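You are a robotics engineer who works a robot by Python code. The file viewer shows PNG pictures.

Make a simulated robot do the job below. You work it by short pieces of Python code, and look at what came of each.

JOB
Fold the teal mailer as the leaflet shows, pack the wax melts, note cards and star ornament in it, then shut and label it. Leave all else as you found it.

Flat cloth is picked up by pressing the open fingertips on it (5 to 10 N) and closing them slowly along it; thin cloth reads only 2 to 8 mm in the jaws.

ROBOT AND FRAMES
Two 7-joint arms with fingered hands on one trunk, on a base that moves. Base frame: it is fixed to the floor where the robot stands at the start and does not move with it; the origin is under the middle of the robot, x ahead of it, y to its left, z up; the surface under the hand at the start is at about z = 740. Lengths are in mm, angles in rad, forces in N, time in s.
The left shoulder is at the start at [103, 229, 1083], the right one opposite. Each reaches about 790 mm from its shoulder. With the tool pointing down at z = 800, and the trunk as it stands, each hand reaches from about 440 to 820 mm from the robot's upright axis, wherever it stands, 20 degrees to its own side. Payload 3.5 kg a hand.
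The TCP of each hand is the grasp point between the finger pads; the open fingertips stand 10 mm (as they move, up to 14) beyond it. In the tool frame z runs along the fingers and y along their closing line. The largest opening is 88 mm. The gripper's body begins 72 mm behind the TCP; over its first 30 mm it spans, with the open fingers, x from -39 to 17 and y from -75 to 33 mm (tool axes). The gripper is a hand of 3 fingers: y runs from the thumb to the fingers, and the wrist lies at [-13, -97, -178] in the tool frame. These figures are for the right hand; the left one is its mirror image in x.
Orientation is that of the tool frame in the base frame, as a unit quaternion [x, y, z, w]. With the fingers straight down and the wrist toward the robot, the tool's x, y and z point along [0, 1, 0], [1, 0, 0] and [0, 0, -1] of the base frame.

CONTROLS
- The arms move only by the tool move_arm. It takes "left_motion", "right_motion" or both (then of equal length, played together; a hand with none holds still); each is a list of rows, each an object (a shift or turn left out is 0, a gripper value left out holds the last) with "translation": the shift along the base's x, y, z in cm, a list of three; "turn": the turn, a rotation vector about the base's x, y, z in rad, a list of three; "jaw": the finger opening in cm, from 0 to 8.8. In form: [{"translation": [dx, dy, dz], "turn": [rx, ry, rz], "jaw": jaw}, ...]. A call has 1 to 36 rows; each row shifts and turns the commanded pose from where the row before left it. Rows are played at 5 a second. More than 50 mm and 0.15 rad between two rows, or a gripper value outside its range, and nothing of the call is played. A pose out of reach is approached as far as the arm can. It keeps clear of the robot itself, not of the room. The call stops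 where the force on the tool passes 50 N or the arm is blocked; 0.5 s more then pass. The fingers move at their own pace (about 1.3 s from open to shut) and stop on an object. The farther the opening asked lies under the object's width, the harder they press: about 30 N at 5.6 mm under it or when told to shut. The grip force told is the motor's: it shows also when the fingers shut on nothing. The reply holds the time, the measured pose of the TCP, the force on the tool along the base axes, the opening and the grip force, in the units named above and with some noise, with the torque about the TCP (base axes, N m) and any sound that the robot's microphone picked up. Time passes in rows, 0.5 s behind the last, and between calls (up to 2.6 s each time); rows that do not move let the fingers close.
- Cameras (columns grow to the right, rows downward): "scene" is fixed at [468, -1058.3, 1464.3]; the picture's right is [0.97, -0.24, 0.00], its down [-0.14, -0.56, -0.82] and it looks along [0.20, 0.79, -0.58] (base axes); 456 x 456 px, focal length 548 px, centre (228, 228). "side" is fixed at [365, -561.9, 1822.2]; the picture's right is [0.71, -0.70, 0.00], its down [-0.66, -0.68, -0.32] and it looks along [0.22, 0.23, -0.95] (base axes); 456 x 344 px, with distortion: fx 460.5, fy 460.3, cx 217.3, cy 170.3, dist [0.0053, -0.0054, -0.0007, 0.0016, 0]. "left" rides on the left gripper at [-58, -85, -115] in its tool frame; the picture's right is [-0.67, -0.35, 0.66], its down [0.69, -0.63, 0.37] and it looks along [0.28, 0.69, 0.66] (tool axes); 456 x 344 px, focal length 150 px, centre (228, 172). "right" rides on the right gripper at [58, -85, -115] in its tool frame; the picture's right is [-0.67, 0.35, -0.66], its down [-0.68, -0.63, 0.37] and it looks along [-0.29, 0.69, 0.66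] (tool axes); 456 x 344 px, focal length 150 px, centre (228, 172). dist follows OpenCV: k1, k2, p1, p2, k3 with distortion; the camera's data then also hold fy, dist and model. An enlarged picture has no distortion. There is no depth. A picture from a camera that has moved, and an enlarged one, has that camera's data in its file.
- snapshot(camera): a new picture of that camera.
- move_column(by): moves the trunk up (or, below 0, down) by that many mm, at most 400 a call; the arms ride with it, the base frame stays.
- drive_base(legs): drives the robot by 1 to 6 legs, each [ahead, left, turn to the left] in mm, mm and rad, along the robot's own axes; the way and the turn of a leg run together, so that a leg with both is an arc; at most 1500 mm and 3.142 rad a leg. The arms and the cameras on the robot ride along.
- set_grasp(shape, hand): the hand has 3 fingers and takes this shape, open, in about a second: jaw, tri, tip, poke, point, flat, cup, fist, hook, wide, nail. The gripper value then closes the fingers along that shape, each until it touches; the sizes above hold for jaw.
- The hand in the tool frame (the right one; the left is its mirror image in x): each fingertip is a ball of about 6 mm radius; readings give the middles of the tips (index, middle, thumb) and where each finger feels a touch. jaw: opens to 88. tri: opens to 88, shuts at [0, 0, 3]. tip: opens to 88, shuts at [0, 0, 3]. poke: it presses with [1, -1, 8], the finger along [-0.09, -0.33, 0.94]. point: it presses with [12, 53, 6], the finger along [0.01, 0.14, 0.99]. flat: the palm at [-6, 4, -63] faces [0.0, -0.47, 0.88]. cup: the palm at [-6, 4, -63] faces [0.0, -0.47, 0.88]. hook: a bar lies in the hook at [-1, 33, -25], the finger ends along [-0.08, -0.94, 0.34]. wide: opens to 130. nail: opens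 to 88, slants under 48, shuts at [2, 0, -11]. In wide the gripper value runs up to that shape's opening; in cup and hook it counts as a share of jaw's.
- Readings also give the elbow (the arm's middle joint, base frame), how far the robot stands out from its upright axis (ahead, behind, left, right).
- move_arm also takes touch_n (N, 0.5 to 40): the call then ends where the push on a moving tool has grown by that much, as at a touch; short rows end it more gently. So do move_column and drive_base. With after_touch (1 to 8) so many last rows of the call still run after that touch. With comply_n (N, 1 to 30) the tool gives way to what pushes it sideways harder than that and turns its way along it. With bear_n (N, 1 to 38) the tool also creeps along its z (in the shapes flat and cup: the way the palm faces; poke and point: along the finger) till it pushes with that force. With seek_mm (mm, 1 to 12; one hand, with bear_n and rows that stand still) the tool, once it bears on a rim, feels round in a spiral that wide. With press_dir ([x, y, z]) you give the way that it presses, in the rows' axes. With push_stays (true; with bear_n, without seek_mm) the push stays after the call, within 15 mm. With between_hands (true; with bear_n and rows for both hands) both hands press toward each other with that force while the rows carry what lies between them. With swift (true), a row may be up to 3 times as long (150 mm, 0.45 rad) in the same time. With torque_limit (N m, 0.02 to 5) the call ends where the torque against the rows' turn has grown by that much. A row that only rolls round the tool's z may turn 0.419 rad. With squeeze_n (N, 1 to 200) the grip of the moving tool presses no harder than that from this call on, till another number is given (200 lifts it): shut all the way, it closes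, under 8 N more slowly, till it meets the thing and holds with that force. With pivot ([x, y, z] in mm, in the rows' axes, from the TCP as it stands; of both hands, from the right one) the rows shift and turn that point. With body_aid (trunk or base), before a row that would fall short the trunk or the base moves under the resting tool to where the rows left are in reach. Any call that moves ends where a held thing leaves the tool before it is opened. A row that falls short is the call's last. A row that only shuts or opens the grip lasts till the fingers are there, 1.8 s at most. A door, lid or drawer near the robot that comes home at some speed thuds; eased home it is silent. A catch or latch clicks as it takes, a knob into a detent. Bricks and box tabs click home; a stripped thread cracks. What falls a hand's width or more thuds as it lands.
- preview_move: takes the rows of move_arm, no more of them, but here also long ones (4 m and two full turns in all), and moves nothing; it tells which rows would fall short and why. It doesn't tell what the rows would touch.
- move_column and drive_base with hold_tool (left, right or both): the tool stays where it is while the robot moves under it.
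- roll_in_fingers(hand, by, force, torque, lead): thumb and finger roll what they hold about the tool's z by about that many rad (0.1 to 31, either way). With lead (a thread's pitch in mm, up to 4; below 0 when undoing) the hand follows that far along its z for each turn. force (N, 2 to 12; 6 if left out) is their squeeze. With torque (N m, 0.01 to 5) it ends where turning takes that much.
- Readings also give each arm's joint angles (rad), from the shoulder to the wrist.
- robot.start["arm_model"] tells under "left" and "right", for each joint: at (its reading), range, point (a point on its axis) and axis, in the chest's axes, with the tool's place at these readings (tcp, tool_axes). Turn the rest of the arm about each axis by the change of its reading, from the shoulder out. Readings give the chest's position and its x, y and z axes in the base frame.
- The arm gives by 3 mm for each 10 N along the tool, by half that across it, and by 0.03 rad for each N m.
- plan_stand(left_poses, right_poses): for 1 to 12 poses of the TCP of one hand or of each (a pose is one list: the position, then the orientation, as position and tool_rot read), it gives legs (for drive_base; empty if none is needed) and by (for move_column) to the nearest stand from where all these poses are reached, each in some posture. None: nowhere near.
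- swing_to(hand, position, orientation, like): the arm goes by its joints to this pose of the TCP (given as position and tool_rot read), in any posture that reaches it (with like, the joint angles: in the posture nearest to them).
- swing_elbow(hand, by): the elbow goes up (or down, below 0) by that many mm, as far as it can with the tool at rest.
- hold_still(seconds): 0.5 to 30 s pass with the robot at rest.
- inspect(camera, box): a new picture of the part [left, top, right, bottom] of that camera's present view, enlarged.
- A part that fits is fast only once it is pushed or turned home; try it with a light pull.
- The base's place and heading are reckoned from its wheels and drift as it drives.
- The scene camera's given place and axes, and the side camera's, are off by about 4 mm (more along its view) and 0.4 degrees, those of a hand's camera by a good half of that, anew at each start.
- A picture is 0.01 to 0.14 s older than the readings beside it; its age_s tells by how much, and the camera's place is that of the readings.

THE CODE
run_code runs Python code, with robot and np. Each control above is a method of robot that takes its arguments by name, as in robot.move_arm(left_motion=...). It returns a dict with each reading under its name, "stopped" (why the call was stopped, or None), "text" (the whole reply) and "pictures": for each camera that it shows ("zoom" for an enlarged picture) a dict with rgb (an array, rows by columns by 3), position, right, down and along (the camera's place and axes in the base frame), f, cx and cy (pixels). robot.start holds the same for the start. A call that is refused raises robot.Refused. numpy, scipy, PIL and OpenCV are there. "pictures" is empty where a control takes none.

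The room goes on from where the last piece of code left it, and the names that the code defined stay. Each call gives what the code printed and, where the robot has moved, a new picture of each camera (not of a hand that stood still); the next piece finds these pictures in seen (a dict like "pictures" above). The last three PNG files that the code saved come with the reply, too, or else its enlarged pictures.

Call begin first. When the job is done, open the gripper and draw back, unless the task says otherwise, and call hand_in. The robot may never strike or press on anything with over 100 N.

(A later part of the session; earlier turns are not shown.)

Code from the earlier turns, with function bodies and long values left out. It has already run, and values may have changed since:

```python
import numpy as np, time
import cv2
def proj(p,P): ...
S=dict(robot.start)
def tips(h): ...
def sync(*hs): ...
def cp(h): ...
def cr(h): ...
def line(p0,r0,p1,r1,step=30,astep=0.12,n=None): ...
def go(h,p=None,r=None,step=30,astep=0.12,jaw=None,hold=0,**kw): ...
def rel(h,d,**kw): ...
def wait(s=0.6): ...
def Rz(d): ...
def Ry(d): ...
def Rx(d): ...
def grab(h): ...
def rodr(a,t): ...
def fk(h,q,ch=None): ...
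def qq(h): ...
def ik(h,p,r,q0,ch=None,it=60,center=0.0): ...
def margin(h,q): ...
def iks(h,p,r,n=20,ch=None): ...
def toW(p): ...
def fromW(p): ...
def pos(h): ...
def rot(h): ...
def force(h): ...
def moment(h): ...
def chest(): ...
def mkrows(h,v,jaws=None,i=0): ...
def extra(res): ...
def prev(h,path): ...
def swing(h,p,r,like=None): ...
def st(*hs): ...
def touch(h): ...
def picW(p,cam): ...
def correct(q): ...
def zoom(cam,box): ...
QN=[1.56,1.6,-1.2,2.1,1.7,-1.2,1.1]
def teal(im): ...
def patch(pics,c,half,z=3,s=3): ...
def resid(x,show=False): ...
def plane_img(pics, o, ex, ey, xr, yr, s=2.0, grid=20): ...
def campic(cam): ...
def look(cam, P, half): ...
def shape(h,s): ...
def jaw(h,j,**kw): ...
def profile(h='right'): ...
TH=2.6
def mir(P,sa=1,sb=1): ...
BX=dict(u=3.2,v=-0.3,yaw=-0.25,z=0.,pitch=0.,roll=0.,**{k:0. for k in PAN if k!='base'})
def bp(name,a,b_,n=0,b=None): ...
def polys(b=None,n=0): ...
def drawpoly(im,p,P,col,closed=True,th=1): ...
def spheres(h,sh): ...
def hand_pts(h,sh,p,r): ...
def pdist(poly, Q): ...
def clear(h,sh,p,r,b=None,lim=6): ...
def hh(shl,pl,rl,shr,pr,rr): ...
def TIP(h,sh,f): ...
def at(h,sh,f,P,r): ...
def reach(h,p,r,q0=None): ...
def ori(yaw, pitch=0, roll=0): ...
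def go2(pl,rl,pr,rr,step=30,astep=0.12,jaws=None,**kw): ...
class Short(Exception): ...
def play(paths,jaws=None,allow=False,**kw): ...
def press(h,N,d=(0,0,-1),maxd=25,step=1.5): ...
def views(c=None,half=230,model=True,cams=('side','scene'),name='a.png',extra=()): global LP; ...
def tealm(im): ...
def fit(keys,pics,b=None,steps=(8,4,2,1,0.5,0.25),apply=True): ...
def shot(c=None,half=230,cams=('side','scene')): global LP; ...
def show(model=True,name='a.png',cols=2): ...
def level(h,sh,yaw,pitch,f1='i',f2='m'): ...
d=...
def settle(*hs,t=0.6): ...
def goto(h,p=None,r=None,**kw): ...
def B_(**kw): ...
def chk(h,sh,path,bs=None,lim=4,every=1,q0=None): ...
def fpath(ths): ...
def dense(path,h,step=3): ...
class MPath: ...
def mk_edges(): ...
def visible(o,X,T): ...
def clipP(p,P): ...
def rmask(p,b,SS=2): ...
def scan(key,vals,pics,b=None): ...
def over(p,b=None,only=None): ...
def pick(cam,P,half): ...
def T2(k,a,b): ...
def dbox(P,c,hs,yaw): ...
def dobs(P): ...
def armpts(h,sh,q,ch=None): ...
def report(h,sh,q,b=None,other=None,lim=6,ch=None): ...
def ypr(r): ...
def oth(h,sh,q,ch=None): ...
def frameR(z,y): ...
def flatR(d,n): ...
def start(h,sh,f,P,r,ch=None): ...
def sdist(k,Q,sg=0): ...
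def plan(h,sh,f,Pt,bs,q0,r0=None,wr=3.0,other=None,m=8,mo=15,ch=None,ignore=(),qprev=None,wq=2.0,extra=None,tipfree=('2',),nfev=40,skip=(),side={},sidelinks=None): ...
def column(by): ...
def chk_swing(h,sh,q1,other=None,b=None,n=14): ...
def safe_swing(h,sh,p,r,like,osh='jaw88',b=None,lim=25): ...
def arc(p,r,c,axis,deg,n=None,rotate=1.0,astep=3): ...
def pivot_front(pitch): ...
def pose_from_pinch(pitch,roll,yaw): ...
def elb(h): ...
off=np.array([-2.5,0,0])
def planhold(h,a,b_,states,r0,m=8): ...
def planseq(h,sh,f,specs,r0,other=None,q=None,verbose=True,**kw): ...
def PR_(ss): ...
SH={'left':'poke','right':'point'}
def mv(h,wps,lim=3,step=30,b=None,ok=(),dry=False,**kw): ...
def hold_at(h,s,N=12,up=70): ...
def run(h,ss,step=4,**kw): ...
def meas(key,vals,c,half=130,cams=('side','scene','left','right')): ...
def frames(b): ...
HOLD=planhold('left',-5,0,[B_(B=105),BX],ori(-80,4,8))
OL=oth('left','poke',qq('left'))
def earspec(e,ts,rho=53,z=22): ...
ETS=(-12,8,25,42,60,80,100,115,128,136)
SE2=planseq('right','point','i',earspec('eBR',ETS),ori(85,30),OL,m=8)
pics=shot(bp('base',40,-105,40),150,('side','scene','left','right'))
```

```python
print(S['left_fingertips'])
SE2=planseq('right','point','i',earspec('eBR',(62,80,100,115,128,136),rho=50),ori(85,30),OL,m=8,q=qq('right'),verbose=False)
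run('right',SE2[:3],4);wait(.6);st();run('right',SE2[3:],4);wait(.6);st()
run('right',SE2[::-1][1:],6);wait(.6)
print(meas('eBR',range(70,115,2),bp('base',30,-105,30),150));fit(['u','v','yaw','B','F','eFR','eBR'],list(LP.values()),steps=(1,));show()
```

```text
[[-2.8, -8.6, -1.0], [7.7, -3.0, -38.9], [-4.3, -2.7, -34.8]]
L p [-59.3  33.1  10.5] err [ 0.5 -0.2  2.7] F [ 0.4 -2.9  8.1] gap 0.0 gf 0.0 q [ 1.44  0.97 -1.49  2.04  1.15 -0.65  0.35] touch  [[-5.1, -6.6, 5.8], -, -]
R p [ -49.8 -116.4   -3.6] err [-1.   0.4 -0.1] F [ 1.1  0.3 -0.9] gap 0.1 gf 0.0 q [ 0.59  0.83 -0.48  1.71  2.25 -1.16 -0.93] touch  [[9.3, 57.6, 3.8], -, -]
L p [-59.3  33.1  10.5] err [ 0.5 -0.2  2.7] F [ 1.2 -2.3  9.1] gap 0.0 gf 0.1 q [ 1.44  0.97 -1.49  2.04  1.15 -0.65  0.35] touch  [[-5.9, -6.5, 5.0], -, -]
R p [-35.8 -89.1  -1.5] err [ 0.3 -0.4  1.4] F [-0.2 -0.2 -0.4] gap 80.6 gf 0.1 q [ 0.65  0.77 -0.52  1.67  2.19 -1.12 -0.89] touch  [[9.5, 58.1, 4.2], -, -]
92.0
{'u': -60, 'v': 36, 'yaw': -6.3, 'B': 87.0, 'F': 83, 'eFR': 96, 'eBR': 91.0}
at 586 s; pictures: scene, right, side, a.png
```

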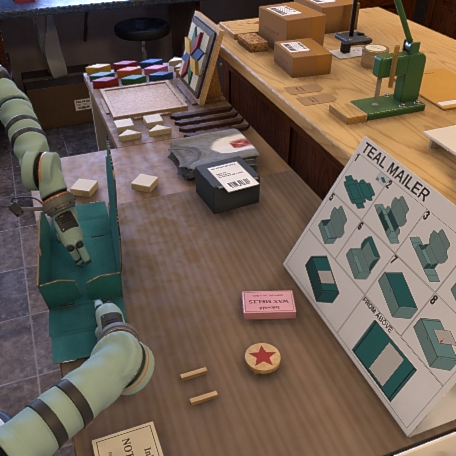

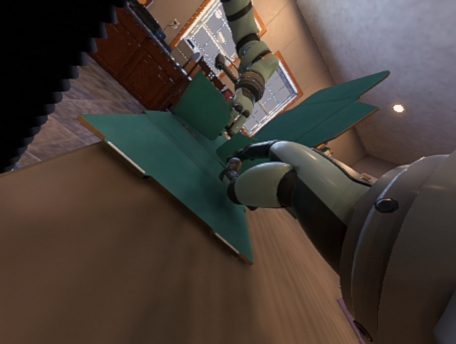

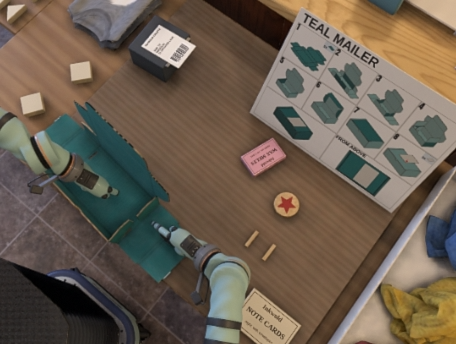

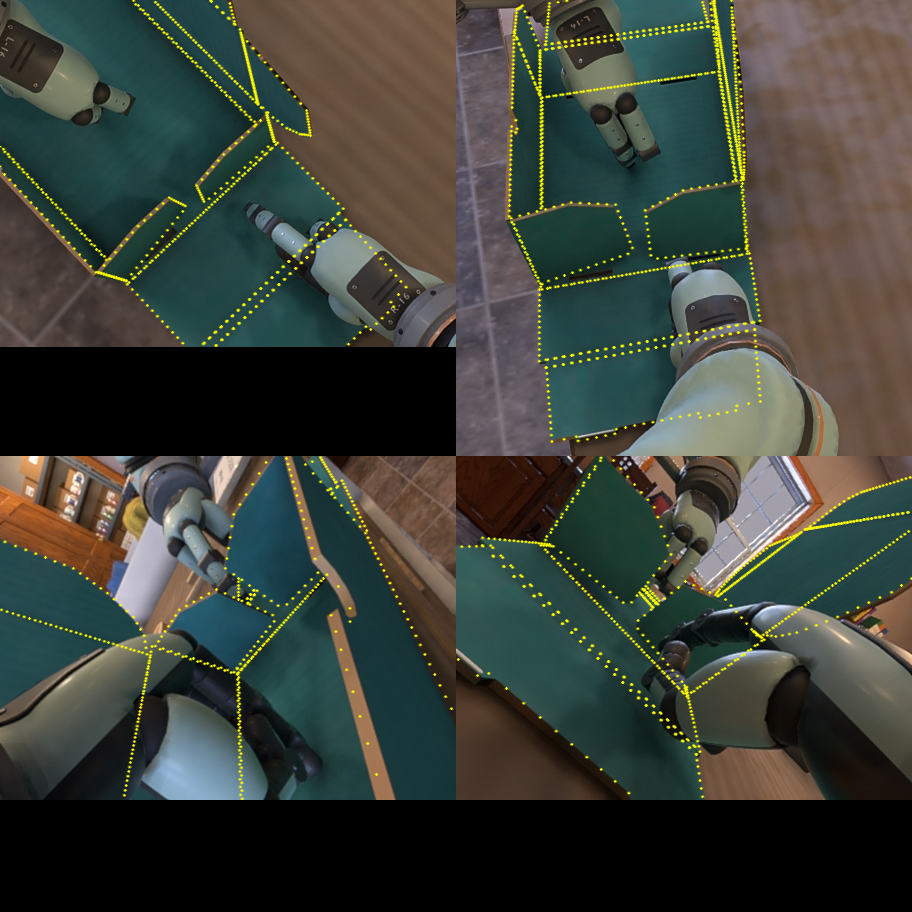

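```python
rel('right',[0,-50,10],step=15);rel('right',[0,-20,110]);rel('left',[0,0,110],step=15);settle()
shape('right','jaw');jaw('right',0,squeeze_n=25);SH['right']='jaw0';print(S['right_fingertips'])
mv('left',[([-100,230,150],ori(-70,20))]);shape('left','point');SH['left']='point';settle()
def planhold(h,a,b_,states,r0,m=8,sh='jaw0'):
    P=bp('base',a,b_,7.6);q,_=ik(h,at(h,sh,'i',P,r0),r0,QN,center=.5)
    s=plan(h,sh,'i',P,states,q,r0,m=m,wr=10,ignore=['m2','t2','i1','m1','t1'])
    print('hold',ypr(s['r']),s['q'],[report(h,sh,s['q'],b,lim=m) for b in states]);return s
HOLD=planhold('right',-5,0,[B_(B=98),BX],ori(70,0,-4))
hold_at('right',HOLD,14,up=90);st('right');print(S['right_fingertips'])
OR=oth('right','jaw0',qq('right'))
ETS=(-14,0,20,40,60,80,100,115,128,136)
SE3=planseq('left','point','i',earspec('eFL',ETS,rho=51,z=26),ori(-80,28),OR,m=8)
SE4=planseq('left','point','i',earspec('eBL',ETS,rho=51,z=22),ori(-92,30),OR,m=8)
```

```text
[[4.7, 3.1, 4.1], [-9.2, 2.9, 4.0], [-0.3, -5.2, 3.5]]
hold [70.  0. -5.] [ 1.38  0.73 -1.32  1.93  1.21 -1.02  0.65] [{'base': (0.3, 'i2'), 'table': (2.9, 'i2')}, {'base': (0.3, 'i2'), 'table': (2.9, 'i2')}]
press right 14.4
R p [-62.4  30.4  10.7] err [1.1 2.3 5.9] F [ 2.6  0.2 14.8] gap 0.0 gf 24.0 q [ 1.17  0.66 -1.08  1.95  1.23 -1.23  0.56] touch None
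[[4.8, -4.0, 1.2], [-8.4, 1.1, 1.6], [-2.3, 2.9, -0.1]]
[-133.  198.   25.] [-80.  28.   0.] mg 0.54 c 0.0 {}
[-120.  200.   27.] [-77.  30.   4.] mg 0.59 c 0.3 {'eFL': (0.3, 'i2')}
[-101.  198.   29.] [-78.  29.   2.] mg 0.58 c 0.1 {'eFL': (0.2, 'i2')}
[-85. 190.  30.] [-78.  28.   1.] mg 0.58 c 0.1 {'eFL': (0.2, 'i2')}
[-74. 177.  31.] [-79.  28.   1.] mg 0.6 c 0.0 {'eFL': (0.2, 'i2')}
[-67. 160.  33.] [-80.  29.   0.] mg 0.62 c 0.0 {'eFL': (0.2, 'i2')}
[-67. 142.  34.] [-81.  29.   0.] mg 0.66 c 0.0 {'eFL': (0.2, 'i2')}
[-70. 129.  34.] [-81.  29.  -0.] mg 0.69 c 0.0 {'eFL': (0.2, 'i2')}
[-76. 119.  33.] [-81.  29.  -0.] mg 0.68 c 0.0 {'eFL': (0.2, 'i2')}
[-80. 114.  33.] [-81.  29.  -0.] mg 0.65 c 0.0 {'eFL': (0.2, 'i2')}
[ 44. 179.  23.] [-92.  30.  -0.] mg 0.56 c 0.0 {}
[ 33. 184.  24.] [-96.  28.  -9.] mg 0.46 c 1.4 {'eBL': (0.4, 'i2')}
[ 14. 185.  24.] [-97.  31.  -2.] mg 0.45 c 0.5 {'eBL': (0.2, 'i2')}
[ -4. 181.  24.] [-96.  30.  -1.] mg 0.45 c 0.3 {'eBL': (0.2, 'i2')}
[-18. 171.  25.] [-96.  31.  -1.] mg 0.46 c 0.2 {'eBL': (0.2, 'i2')}
[-28. 156.  26.] [-95.  31.  -1.] mg 0.49 c 0.1 {'eBL': (0.2, 'i2')}
[-32. 139.  27.] [-95.  31.  -1.] mg 0.54 c 0.1 {'eBL': (0.2, 'i2')}
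[-32. 125.  27.] [-94.  31.  -1.] mg 0.6 c 0.0 {'eBL': (0.2, 'i2')}
[-29. 114.  26.] [-93.  30.  -0.] mg 0.64 c 0.0 {'eBL': (0.2, 'i2')}
[-25. 107.  26.] [-93.  30.  -0.] mg 0.67 c 0.0 {'eBL': (0.2, 'i2')}
at 613 s; pictures: scene, right, left, side
```

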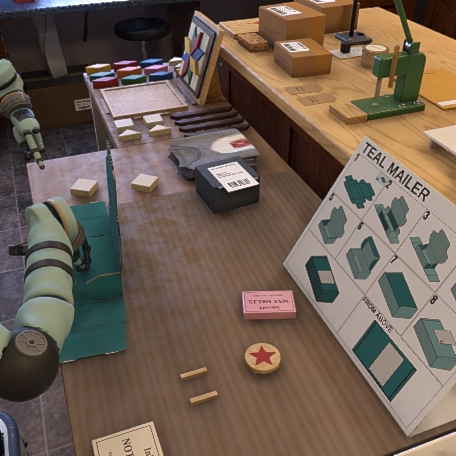

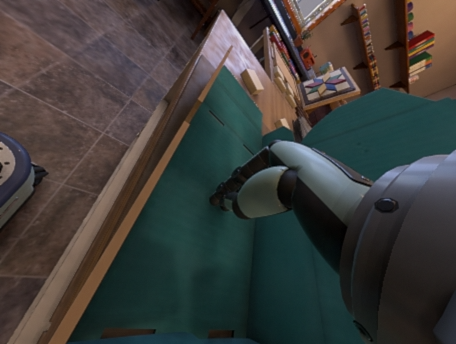

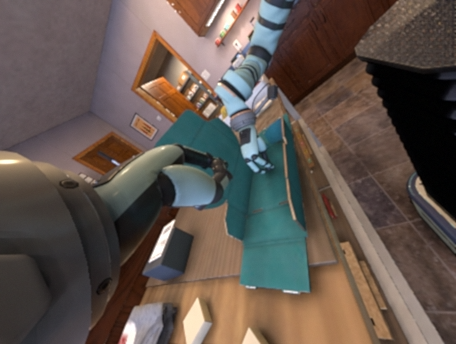

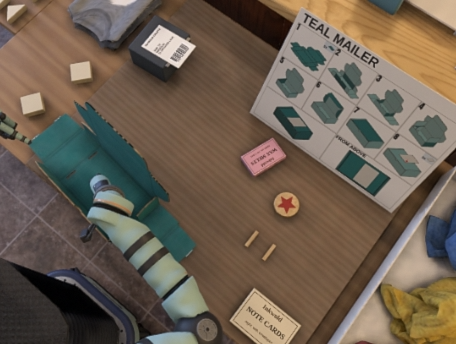

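```python
mv('left',[(SE3[0]['p']+[-10,25,60],SE3[0]['r']),SE3[0]['p']+[-5,10,0],SE3[0]['p']]);settle('left');go('left',SE3[0]['p'],SE3[0]['r']);print(elb('left'))
run('left',SE3[1:5],4);wait(.6);st()
BX['eFL']=58;pics=shot(bp('base',-20,105,30),150,('side','left','right'));b=fit(['u','v','yaw','F','eFL'],pics,steps=(2,1),apply=False)
assert abs(b['u']-BX['u'])<6 and abs(b['v']-BX['v'])<6 and abs(b['yaw']-BX['yaw'])<2.5
run('left',SE3[5:],4);wait(.6);st()
run('left',SE3[::-1][1:6],6);wait(.6)
print(meas('eFL',range(70,115,2),bp('base',-20,105,30),150,('side','left','right')));fit(['u','v','yaw','B','F','eFL'],list(LP.values()),steps=(1,));show()
```

```text
[-402.97  514.13  183.9 ]
L p [-69.1 224.3   6.7] err [ 1.8 -0.7 -0.1] F [-1.2  1.1 -0.6] gap 80.7 gf 0.0 q [ 0.39  1.11 -0.37  1.79  2.46 -1.07 -1.09] touch  [[-8.5, 57.0, 3.6], -, -]
R p [-62.3  30.6  10.6] err [1.2 2.5 5.8] F [ 1.2  3.2 15.3] gap 0.0 gf 24.8 q [ 1.17  0.66 -1.08  1.94  1.23 -1.23  0.56] touch None
{'u': -58, 'v': 30, 'yaw': -5.7, 'F': 86, 'eFL': 53}
Traceback (most recent call last):
  File "code76", line 4, in <module>
    assert abs(b['u']-BX['u'])<6 and abs(b['v']-BX['v'])<6 and abs(b['yaw']-BX['yaw'])<2.5
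           ^^^^^^^^^^^^^^^^^^^^^^^^^^^^^^^^^^^^^^^^^^^^^^^^^^^^^^^^^^^^^^^^^^^^^^^^^^^^^^^
AssertionError
at 622 s; pictures: scene, left, side, 986_zoom.png, 987_zoom.png, 988_zoom.png
```

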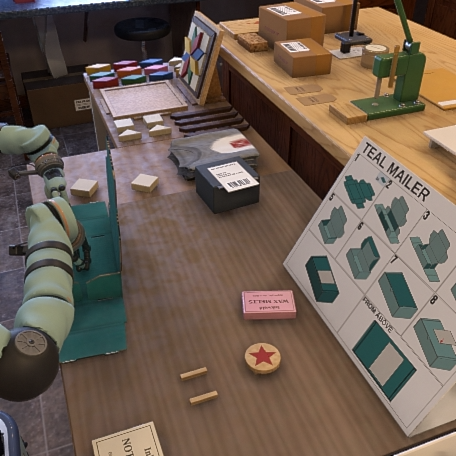

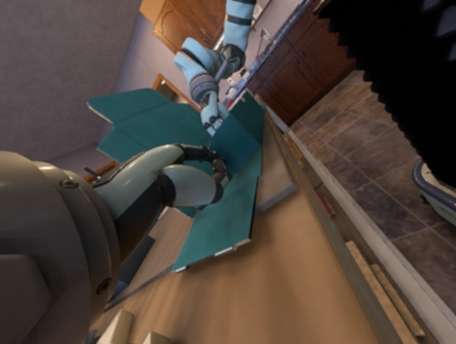

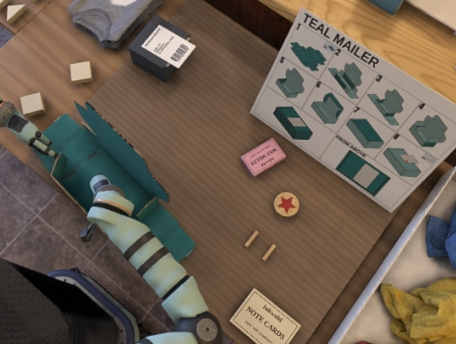

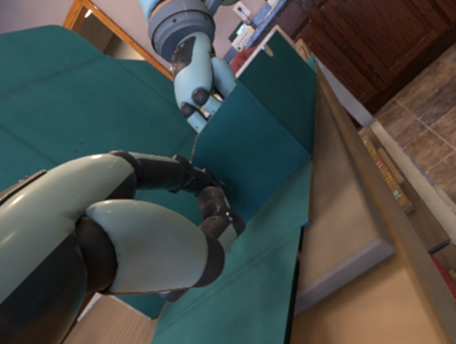

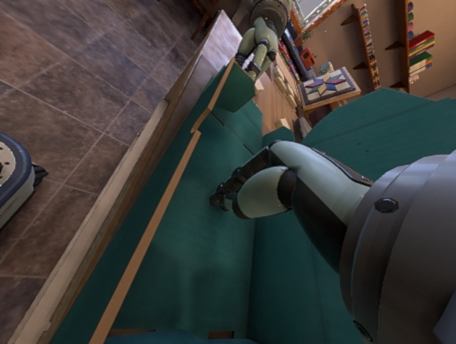

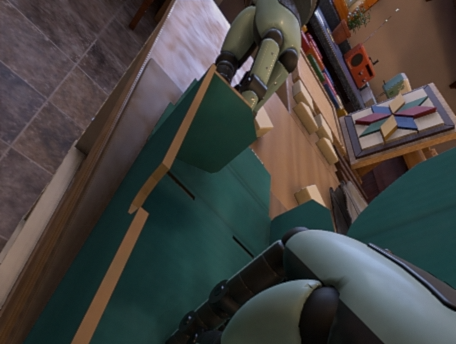

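```python
BX.update(b);pics=shot(bp('base',0,20,30),260,('side','scene','right'));fit(['u','v','yaw','F','eFL','B'],pics,steps=(1,))
SE3=planseq('left','point','i',earspec('eFL',(56,80,100,115,128,136),rho=50,z=26),ori(-80,28),OR,m=8,q=qq('left'),verbose=False)
run('left',SE3,4);wait(.6);st()
run('left',SE3[::-1][1:],6);wait(.6)
print(meas('eFL',range(70,115,2),bp('base',-20,105,30),150,('side','left','right')));fit(['u','v','yaw','B','F','eFL'],list(LP.values()),steps=(1,));show()
```

```text
{'u': -59, 'v': 33, 'yaw': -6.0, 'F': 87, 'eFL': 56, 'B': 88.0}
L p [-72.2 157.4   4.9] err [ 2.2 -1.6 -0.3] F [ 1.1  0.6 -0.1] gap 0.0 gf 0.0 q [ 0.49  1.02 -0.5   1.86  2.27 -0.96 -0.96] touch  [[-15.1, 57.2, 4.8], -, -]
R p [-62.3  30.6  10.5] err [1.2 2.5 5.7] F [ 1.4  0.6 14.6] gap 0.0 gf 24.2 q [ 1.17  0.66 -1.08  1.94  1.23 -1.23  0.56] touch None
92.0
{'u': -59, 'v': 26, 'yaw': -6.0, 'B': 88.0, 'F': 81, 'eFL': 84.0}
at 631 s; pictures: scene, side, a.png
```

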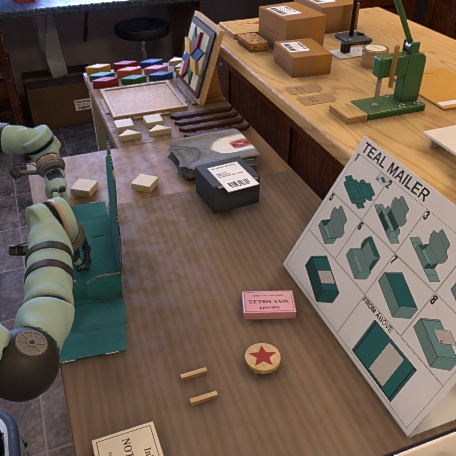

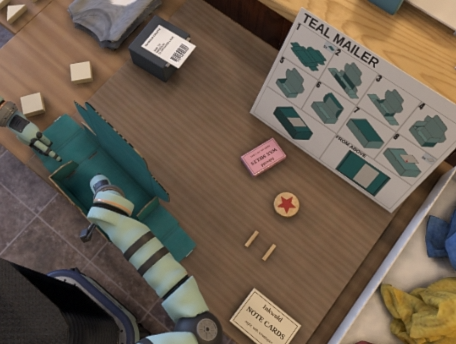

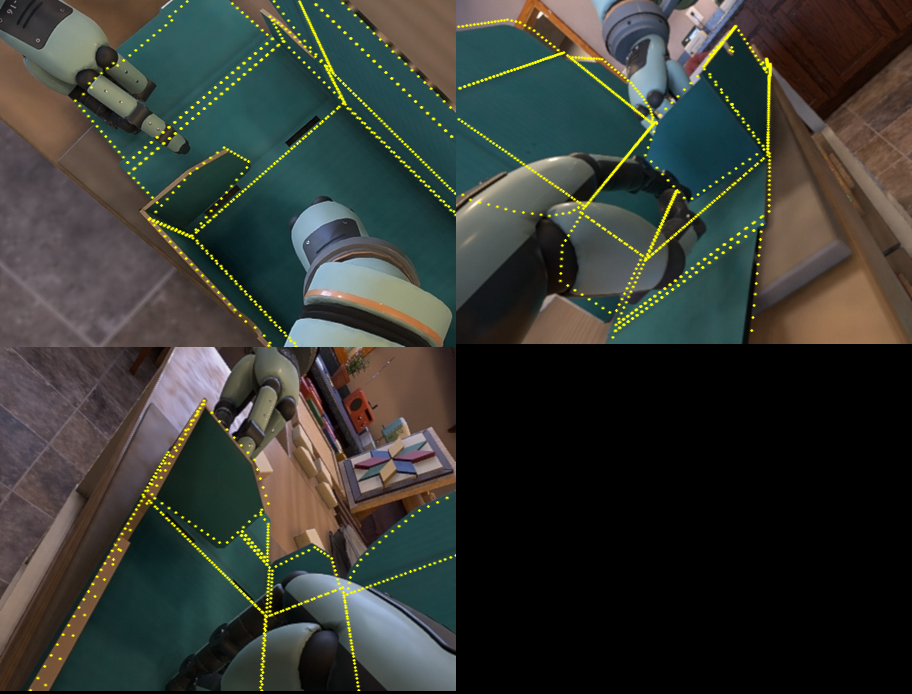

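```python
SLOTS=np.array([[(sa*21.5,sb*100.3),(sa*49.5,sb*100.3),(sa*49.5,sb*104.8),(sa*21.5,sb*104.8)] for sa in(1,-1) for sb in(1,-1)])
_rm=rmask
def rmask(p,b,SS=2):
    M=_rm(p,b,SS);T=frames(b);R,t=T['base'];Q=SLOTS@R[:,:2].T+t+R[:,2]*TH/2;c=Q.mean(1)+R[:,2]*1.5
    ok=visible(p['position'],c,T)&((c-p['position'])@p['along']>40)
    if ok.any():
        m=np.zeros(M.shape,np.uint8)
        for q in Q[ok]: cv2.fillConvexPoly(m,np.clip((proj(p,q)-0.5)*16,-1e6,1e6).astype(np.int32),255,8,4)
        M=M*(1-m/255.)
    return M
def robmask(p):
    h,w=p['rgb'].shape[:2];M=np.zeros((h,w),np.uint8)
    for hd in('left','right'):
        P,rad,l=hand_pts(hd,SH[hd],pos(hd),rot(hd));W_=pos(hd)+rot(hd).apply([13 if hd=='left' else -13,-97,-178]);E=elb(hd)
        P=np.vstack([P,[W_+(E-W_)*t for t in np.linspace(0,1,14)]]);rad=np.r_[rad,np.full(14,50)];l=np.r_[l,['fore']*14]
        d=(P-p['position'])@p['along']
        for X,r,dd,ll in zip(P,rad,d,l):
            if dd<r+8 or (hd==p['cam'] and ll in('cam','fore')): continue
            uv=proj(p,X);k=np.linalg.norm(X-p['position'])/dd
            if np.abs(uv).max()<1e4: cv2.circle(M,(int(uv[0]),int(uv[1])),int(min(2000,(r+3)*p['f']/dd*k)),255,-1)
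    return M
def wts(p):
    if 'W' not in p:
        T=tealm(p['rgb']);W=0.5-T;m=robmask(p)>0
        W[m&(T<0.9)]=0
        W[m]*=0.3;p['W']=W
    return p['W']
def fit(keys,pics,b=None,steps=(4,2,1),apply=True):
    b=dict(b or BX);Wt=[wts(p) for p in pics]
    def cost(b): return sum((rmask(p,b)*W).sum() for p,W in zip(pics,Wt))
    c=cost(b)
    for s in steps:
        for it in range(10):
            imp=False
            for k in keys:
                sc=0.3 if k in('yaw','pitch','roll') else 1
                for sg in(1,-1):
                    b2=dict(b);b2[k]+=sg*s*sc;c2=cost(b2)
                    if c2<c-0.01: b,c,imp=b2,c2,True;break
            if not imp: break
    print({k:round(float(b[k]),1) for k in keys})
    if apply: BX.update(b)
    return b
def scan(key,vals,pics,b=None):
    b=dict(b or BX)
    c=[sum((rmask(p,dict(b,**{key:v}))*wts(p)).sum() for p in pics) for v in vals]
    BX[key]=float(vals[int(np.argmin(c))]);return BX[key]
BX.update(v=33,F=84,eFL=90)
pics=list(LP.values())[::2]+shot(bp('base',0,20,30),260,('side','scene'));fit(['u','v','yaw','F','eFL','B'],pics,steps=(2,1))
SE4=planseq('left','point','i',earspec('eBL',ETS,rho=50,z=22),ori(-92,30),OR,m=8,verbose=False)
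mv('left',[cp('left')+[0,45,5],(SE4[0]['p']+[-5,40,10],SE4[0]['r']),SE4[0]['p']+[5,15,0],SE4[0]['p']]);settle('left');go('left',SE4[0]['p'],SE4[0]['r']);print(elb('left'))
run('left',SE4[1:5],4);wait(.6);st()
BX['eBL']=58;pics=shot(bp('base',20,105,30),170,('side','left','right'));fit(['u','v','yaw','B','eBL'],pics,steps=(2,1));show()
```

```text
{'u': -61.0, 'v': 34.0, 'yaw': -6.6, 'F': 84.0, 'eFL': 93.0, 'B': 87.0}
[-215.73  385.2   141.1 ]
L p [ -5.1 211.1  -1.6] err [-3.1 -1.2  0.5] F [1.3 0.8 0.7] gap 80.6 gf 0.1 q [ 0.73  0.73 -0.26  1.24  2.54 -1.84 -0.91] touch  [[-15.6, 55.6, 3.6], -, -]
R p [-62.2  30.7  10.3] err [1.2 2.6 5.5] F [ 0.3  2.4 13.6] gap 0.0 gf 24.9 q [ 1.17  0.66 -1.08  1.95  1.23 -1.23  0.56] touch None
{'u': -61.0, 'v': 32.0, 'yaw': -6.9, 'B': 91.0, 'eBL': 59.0}
at 639 s; pictures: scene, left, side, a.png
```

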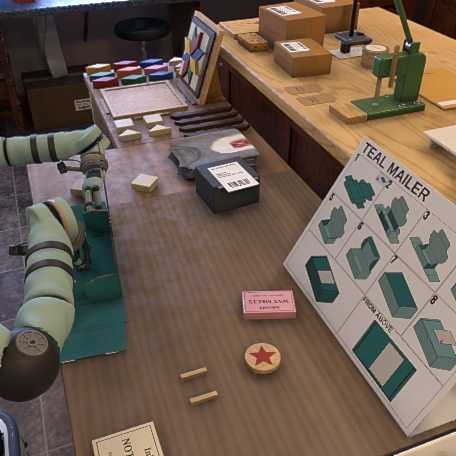

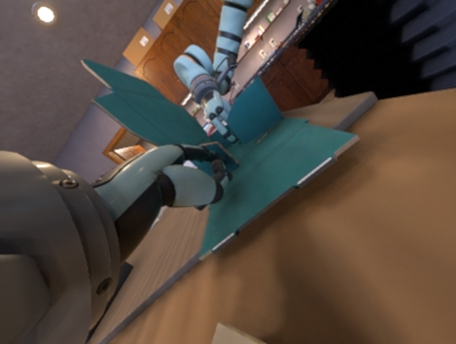

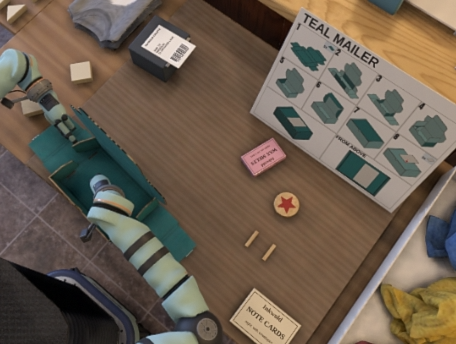

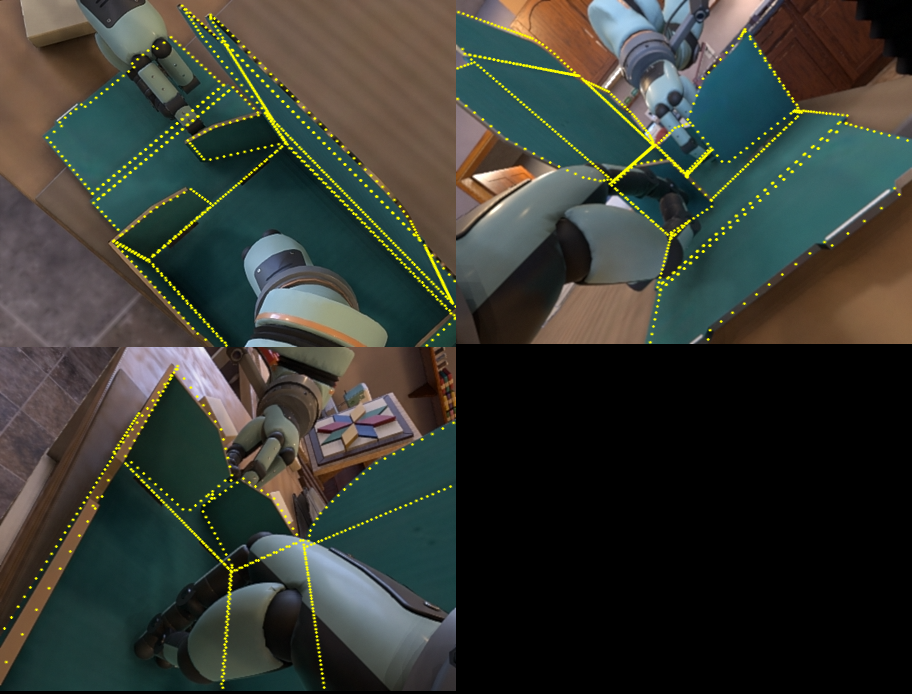

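```python
run('left',SE4[5:],4);wait(.6);st()
run('left',SE4[::-1][1:6],6);wait(.6)
rel('left',[0,45,15],step=12);BX['eBL']=92;mv('left',[cp('left')+[-20,10,80],([-60,260,170],ori(-70,10))]);settle('left')
pics=shot(bp('base',0,60,30),200,('side','left','right'));scan('eBL',np.arange(70,115,3),pics);fit(['u','v','yaw','B','F','eFL','eBL','SL'],pics,steps=(2,1));show()
```

```text
L p [-14.9 152.3   0.1] err [-3.2  0.8  0.2] F [-0.6  0.8  0.7] gap 0.1 gf 0.1 q [ 0.67  0.66 -0.27  1.44  2.34 -1.63 -0.85] touch  [[-8.8, 58.1, 4.6], -, -]
R p [-62.2  30.7  10.3] err [1.2 2.6 5.5] F [ 0.2  1.8 14.4] gap 0.0 gf 25.2 q [ 1.17  0.66 -1.08  1.95  1.23 -1.23  0.56] touch None
{'u': -61.0, 'v': 35.0, 'yaw': -6.9, 'B': 87.0, 'F': 84.0, 'eFL': 96.0, 'eBL': 92.0, 'SL': 0.0}
at 651 s; pictures: scene, left, side, a.png
```

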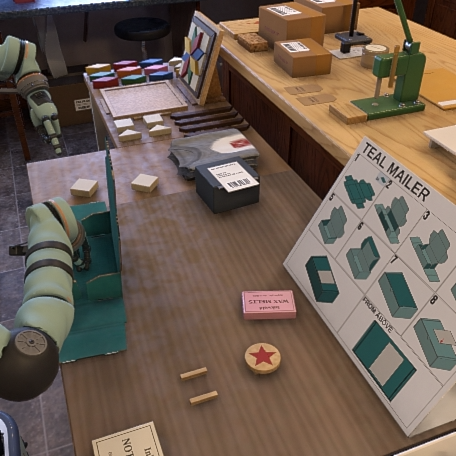

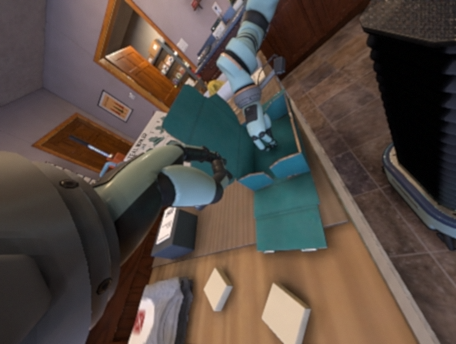

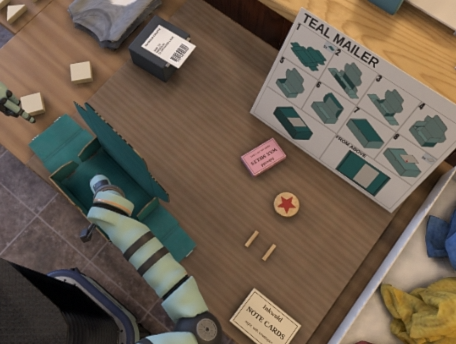

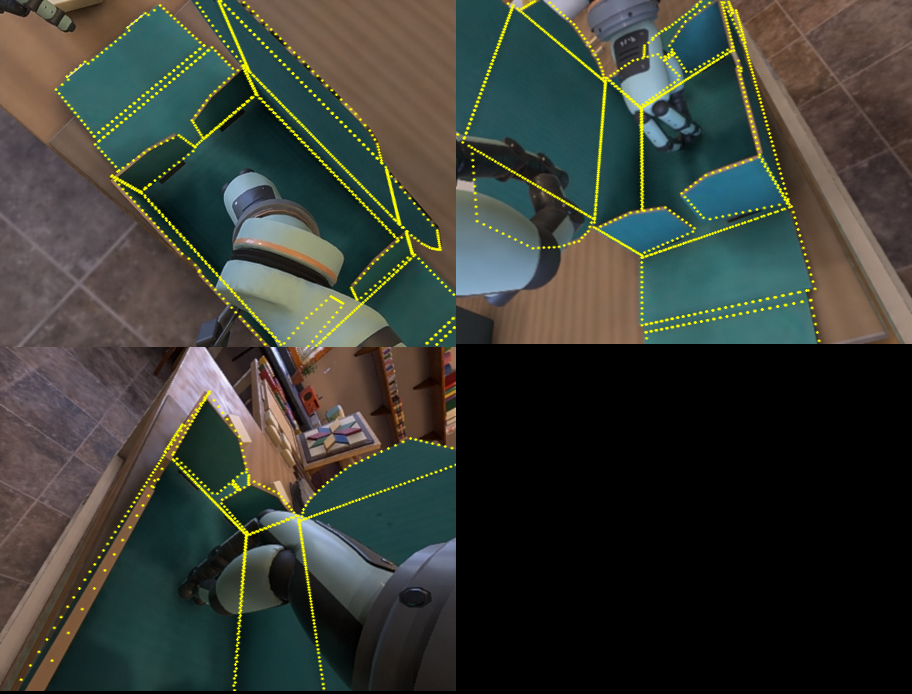

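```python
rel('right',[0,0,100],step=15);settle('right');mv('right',[([-110,-230,170],ori(50,15))]);shape('right','flat');SH['right']='flat'
shape('left','jaw');jaw('left',0,squeeze_n=25);SH['left']='jaw0';settle()
BX.update(eFR=96,eBR=91)
pics=shot(bp('base',0,0,30),270,('side','scene','left'));fit(['u','v','yaw','B','F'],pics,steps=(1,))
HOLD=planhold('left',-5,22,[B_(B=92),BX],ori(-78,0,4))
hold_at('left',HOLD,14,up=90);st('left');OL=oth('left','jaw0',qq('left'))
print(bp('SR',-68.3,-165),bp('SR',-68.3,-108),bp('IR',-61,-241))
def sidespec(sd,ts,a0=-64,a1=-25):
    sb=1 if sd=='L' else -1;out=[]
    for t in ts:
        b=B_(**{'S'+sd:t});out.append((bp('S'+sd,np.interp(t,[8,22,50],[a0,-52,a1]),sb*(107.7+57),-8,b),B_(**{'S'+sd:max(t,0)})))
    return out
STS=(-12,-4,4,12,22,35,50,65,80,91)
SS1=planseq('right','flat','m',sidespec('R',STS),ori(45,25),OL,m=5,tipfree=('2','1'))
```

```text
{'u': -60.0, 'v': 35.0, 'yaw': -6.6, 'B': 87.0, 'F': 84.0}
hold [-78.  -0.   4.] [ 1.29  0.99 -1.27  1.99  1.48 -0.89  0.16] [{'base': (0.3, 'i2'), 'table': (2.9, 'i2')}, {'base': (0.3, 'i2'), 'table': (2.9, 'i2')}]
press left 15.1
L p [-55.   61.9  11.4] err [ 1.2 -0.3  6.8] F [ 0.6 -0.3 15.9] gap 0.2 gf 25.0 q [ 0.89  0.75 -0.73  1.97  1.51 -1.39  0.1 ] touch None
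[-146.81 -121.06    1.3 ] [-140.26  -64.43    1.3 ] [-148.3  -197.39    1.3 ]
[-142. -118.  -18.] [57. 29.  5.] mg 0.37 c 4.9 {'table': (-1.8, 'm2')}
[-142. -121.  -11.] [57. 34.  4.] mg 0.41 c 2.0 {'SR': (1.0, 'm1'), 'PR': (2.1, 'm1'), 'IR': (2.6, 'm1'), 'table': (-1.5, 'm2')}
[-143. -122.   -3.] [55. 37.  3.] mg 0.42 c 1.8 {'SR': (-0.9, 'm2'), 'PR': (0.1, 'm2'), 'IR': (1.5, 'm1'), 'table': (-1.4, 'm2')}
[-139. -122.    5.] [55. 39.  2.] mg 0.42 c 1.7 {'SR': (0.4, 'm2'), 'PR': (0.4, 'm2'), 'IR': (1.4, 'm1'), 'table': (-0.5, 'm2')}
[-130. -122.   15.] [54. 40.  2.] mg 0.42 c 1.9 {'SR': (0.7, 'm2'), 'PR': (1.9, 'm2')}
[-118. -119.   28.] [55. 41.  1.] mg 0.42 c 2.2 {'SR': (0.7, 'm2')}
[-102. -112.   40.] [55. 42.  1.] mg 0.42 c 2.4 {'SR': (0.7, 'm2')}
[-101. -101.   50.] [59. 42.  0.] mg 0.42 c 2.9 {'SR': (0.7, 'm2')}
[-99. -87.  57.] [62. 42.  0.] mg 0.42 c 3.5 {'SR': (0.8, 'm2')}
[-98. -77.  59.] [65. 41.  2.] mg 0.42 c 3.8 {'SR': (0.8, 'm2')}
at 677 s; pictures: scene, right, left, side, 1041_zoom.png, 1042_zoom.png, 1043_zoom.png
```

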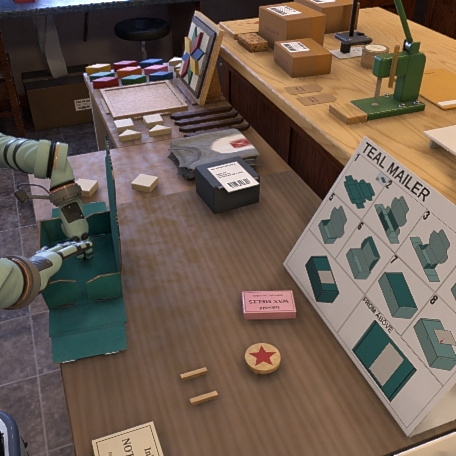

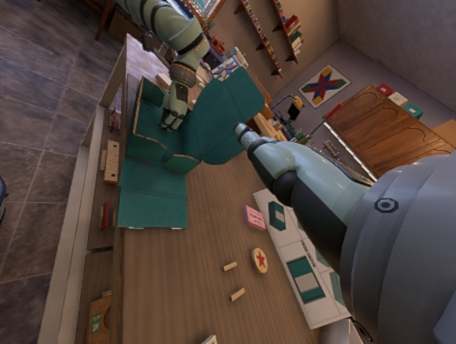

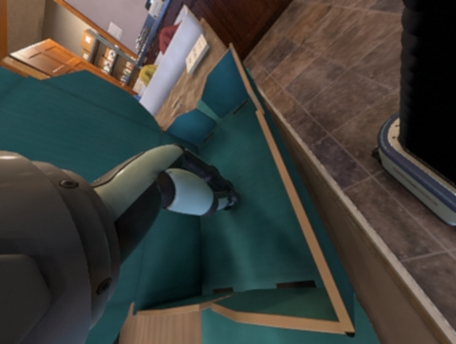

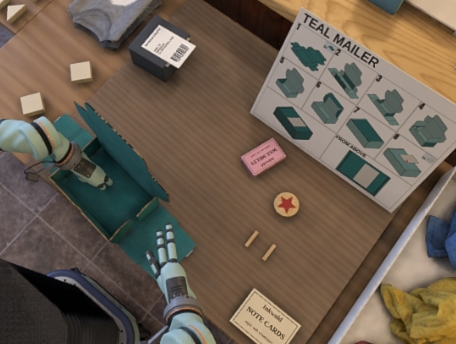

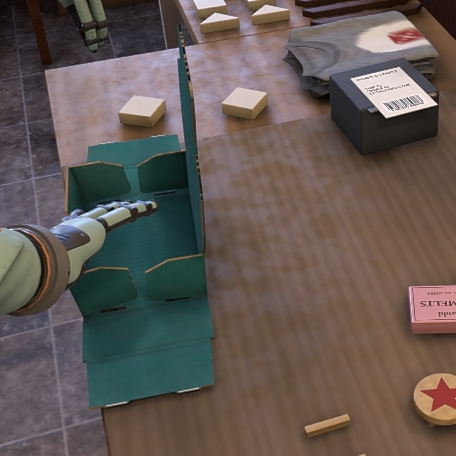

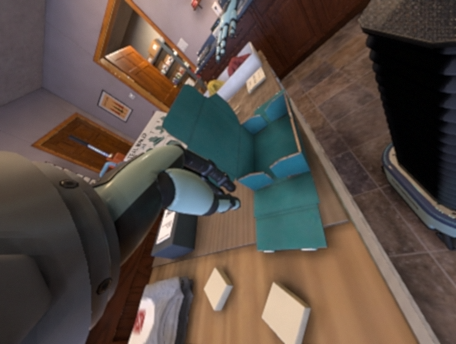

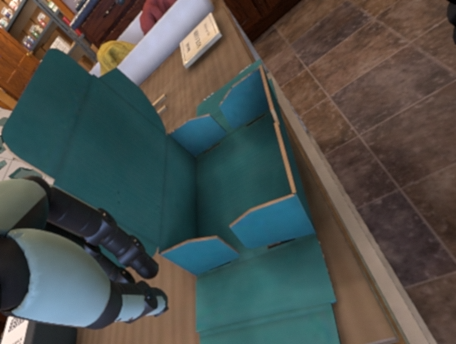

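```python
p0=SS1[0]['p']+[-3,0,0]
mv('right',[(p0+[-25,-30,110],SS1[0]['r']),p0+[-25,-10,0]]);settle('right');go('right',p0+[-8,0,0],SS1[0]['r'],step=6);settle('right');print(tips('right')[1],elb('right'))
d=np.array([-144.5,-119,-17])-tips('right')[1];rel('right',d,step=3);wait(.6);print(tips('right')[1],touch('right'),force('right'))
off=cp('right')-p0-[1.5*-1+2,0,1]*np.array([1,1,1]);print(off)
play({'right':dense([(s['p']+off*[1,1,0],s['r']) for s in SS1[1:4]],'right',2.5)});wait(.6);st('right');print(tips('right')[1])
BX['SR']=12;shot(bp('SR',-40,-170),130,('scene','right'));show()
```

```text
mv right {} right hand would fall short: row 2, 3, 4, 5, 6 (row 2: joint 4, 5 at its end (1 is at the shoulder); short by 8.0 mm and 0.017 rad; another posture of the arm reaches the last pose; with body_aid the robot looks for a place from which the rows are in reach)
Traceback (most recent call last):
  File "code81", line 2, in <module>
    mv('right',[(p0+[-25,-30,110],SS1[0]['r']),p0+[-25,-10,0]]);settle('right');go('right',p0+[-8,0,0],SS1[0]['r'],step=6);settle('right');print(tips('right')[1],elb('right'))
    ~~^^^^^^^^^^^^^^^^^^^^^^^^^^^^^^^^^^^^^^^^^^^^^^^^^^^^^^^^^
  File "code65", line 15, in mv
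    if bad or 'every row' not in pv: print('mv',h,bad,pv[:300]);raise Short('transit unsafe')
                                                                ^^^^^^^^^^^^^^^^^^^^^^^^^^^^^
Short: transit unsafe
at 677 s; pictures: scene, side
```

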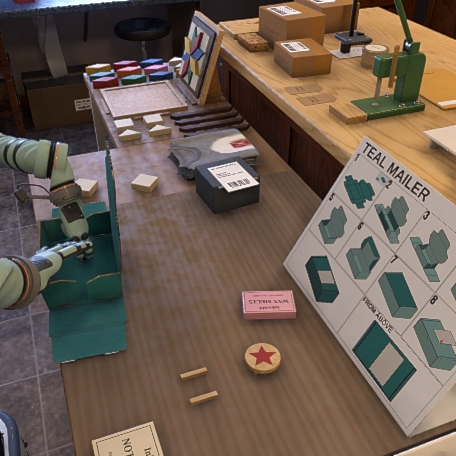

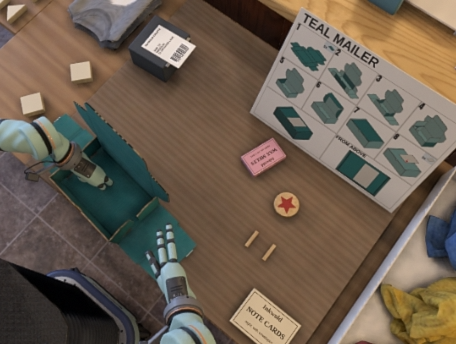

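```python
rel('left',[0,0,22],step=6);column(75);st()
SS1=planseq('right','flat','m',sidespec('R',STS),ori(48,27),OL,m=5,tipfree=('2','1'))
print(SS1[0]['q'],SS1[-1]['q'])
for q in iks('right',cp('right'),cr('right'),n=12): print(q,round(margin('right',q),2),fk('right',q)[2][3])
```

```text
[] [-503.5     2.06  393.9 ]
L p [-56.   62.2  27.8] err [0. 0. 0.] F [ 0.1  0.3 -0.5] gap 0.2 gf 24.7 q [ 0.75  0.63 -0.79  1.72  1.44 -1.26 -0.14] touch None
R p [-110.5 -233.5  169.9] err [0. 0. 0.] F [ 0.   0.9 -0.2] gap 0.1 gf 0.0 q [ 0.45  1.63 -0.6   2.29  1.6  -0.45  0.02] touch None
[-142. -118.  -18.] [48. 27.  0.] mg 0.62 c 0.3 {'table': (-1.7, 'm2')}
[-142. -121.  -11.] [48. 27. -0.] mg 0.6 c 0.2 {'SR': (-0.1, 'm1'), 'PR': (2.0, 'm1'), 'table': (-1.5, 'm2')}
[-143. -122.   -3.] [43. 30. -1.] mg 0.58 c 1.0 {'SR': (-1.7, 'm2'), 'PR': (0.4, 'm2'), 'table': (-1.3, 'm2')}
[-139. -122.    5.] [47. 31.  0.] mg 0.59 c 0.3 {'SR': (-1.3, 'm1'), 'PR': (-0.7, 'm1'), 'IR': (0.6, 'm1'), 'table': (-0.6, 'm2')}
[-130. -122.   15.] [48. 31. -0.] mg 0.59 c 0.1 {'SR': (0.4, 'm2'), 'PR': (0.2, 'm1'), 'IR': (0.3, 'm1')}
[-118. -119.   28.] [49. 32. -1.] mg 0.58 c 0.2 {'SR': (0.7, 'm2'), 'PR': (2.2, 'm2')}
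[-102. -112.   40.] [52. 32. -3.] mg 0.59 c 0.4 {'SR': (0.7, 'm2')}
[-101. -101.   50.] [55. 32. -3.] mg 0.58 c 0.6 {'SR': (0.8, 'm2')}
[-99. -87.  57.] [58. 32. -3.] mg 0.58 c 1.0 {'SR': (0.8, 'm2')}
[-98. -77.  59.] [61. 31. -1.] mg 0.59 c 1.3 {'SR': (0.8, 'm2')}
[-0.02  0.92 -0.76  1.89 -1.04  0.04  1.54] [ 0.3   1.03 -0.87  1.92 -1.07  0.2   1.67]
[ 0.17  1.26 -0.13  2.25  1.66 -0.91  0.05] 0.26 [-419.54 -520.48  294.05]
[ 0.19  0.65  0.19  2.25  1.73 -1.69  0.14] 0.26 [-415.42 -419.67  152.96]
[ 0.54  1.65 -0.71  2.27  1.62 -0.4  -0.01] 0.24 [-392.27 -530.88  409.3 ]
[ 1.84  1.7  -2.21  2.28  1.24 -0.04  0.23] 0.23 [-356.71 -507.96  488.36]
[ 1.88  1.69 -2.25  2.28 -2.06  0.02 -2.78] 0.22 [-355.35 -506.81  490.72]
[-1.01  2.21  0.66  2.17 -2.03 -0.09 -2.62] 0.14 [-355.74 -487.35  506.16]
[ 2.06 -0.11  2.47  2.27 -0.02 -2.44 -1.71] 0.1 [-176.25  -96.87  453.05]
at 681 s; pictures: scene, left, side
```

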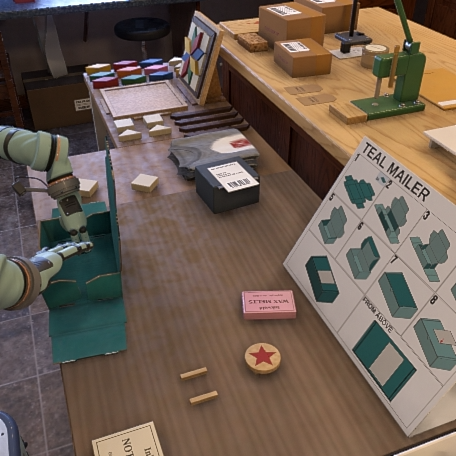

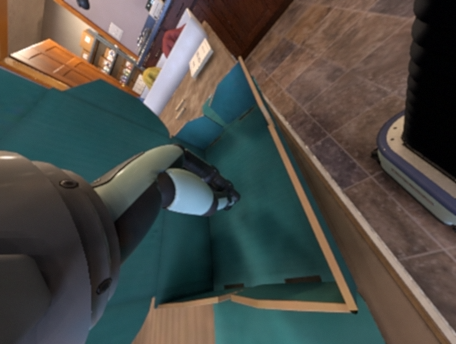

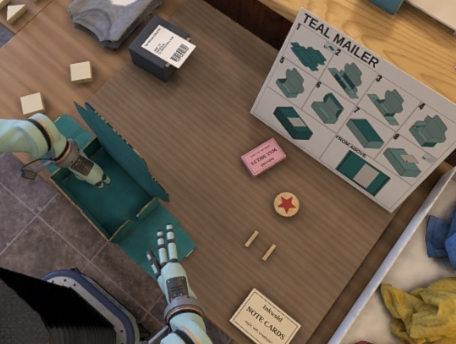

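```python
goto('left',HOLD['p']+[0,0,12],HOLD['r']);press('left',14)
rr=ori(48,30);TP=[s['p']+s['r'].apply(TIP('right','flat','m')) for s in SS1]
TP[0]=np.array([-144.5,-119,-17]);TP[1]=np.array([-144,-121,-10]);TP[2]=np.array([-142.5,-122,-3])
FP=lambda P:(at('right','flat','m',P,rr),rr)
p0=FP(TP[0])[0]
print(prev('right',[(p0+[-25,-30,90],rr),(p0+[-20,-10,0],rr)]+[FP(P) for P in TP]))
mv('right',[(p0+[-25,-30,90],rr),p0+[-20,-10,0]]);settle('right');go('right',p0+[-8,0,0],rr,step=6);settle('right');print(tips('right')[1],elb('right'))
d=TP[0]-tips('right')[1];rel('right',d,step=3);wait(.6);print(tips('right')[1],touch('right'),force('right'))
off=cp('right')-p0;print(off)
play({'right':dense([(FP(P)[0]+off,rr) for P in TP[1:4]],'right',2.5)});wait(.6);st('right');print(tips('right')[1])
BX['SR']=12;shot(bp('SR',-40,-170),130,('scene','right'));show()
```

```text
press left 13.4
every row is in reach
[-151.74 -118.58  -17.26] [-477.07 -467.23  194.7 ]
[-143.81 -118.71  -17.56] None [-0.11 -0.09  0.3 ]
[-0.7  -1.14 -0.19]
R p [-192.7 -170.   -53.9] err [-0.4 -1.8 -1.1] F [ 0.8 -0.2 -1.1] gap 0.1 gf 0.0 q [ 0.01  0.99 -0.8   1.93  0.57  0.08 -0.06] touch  [-, [-8.5, 88.8, -27.8], -]
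[-140.55 -125.05    5.57]
at 699 s; pictures: scene, right, left, side, a.png
```

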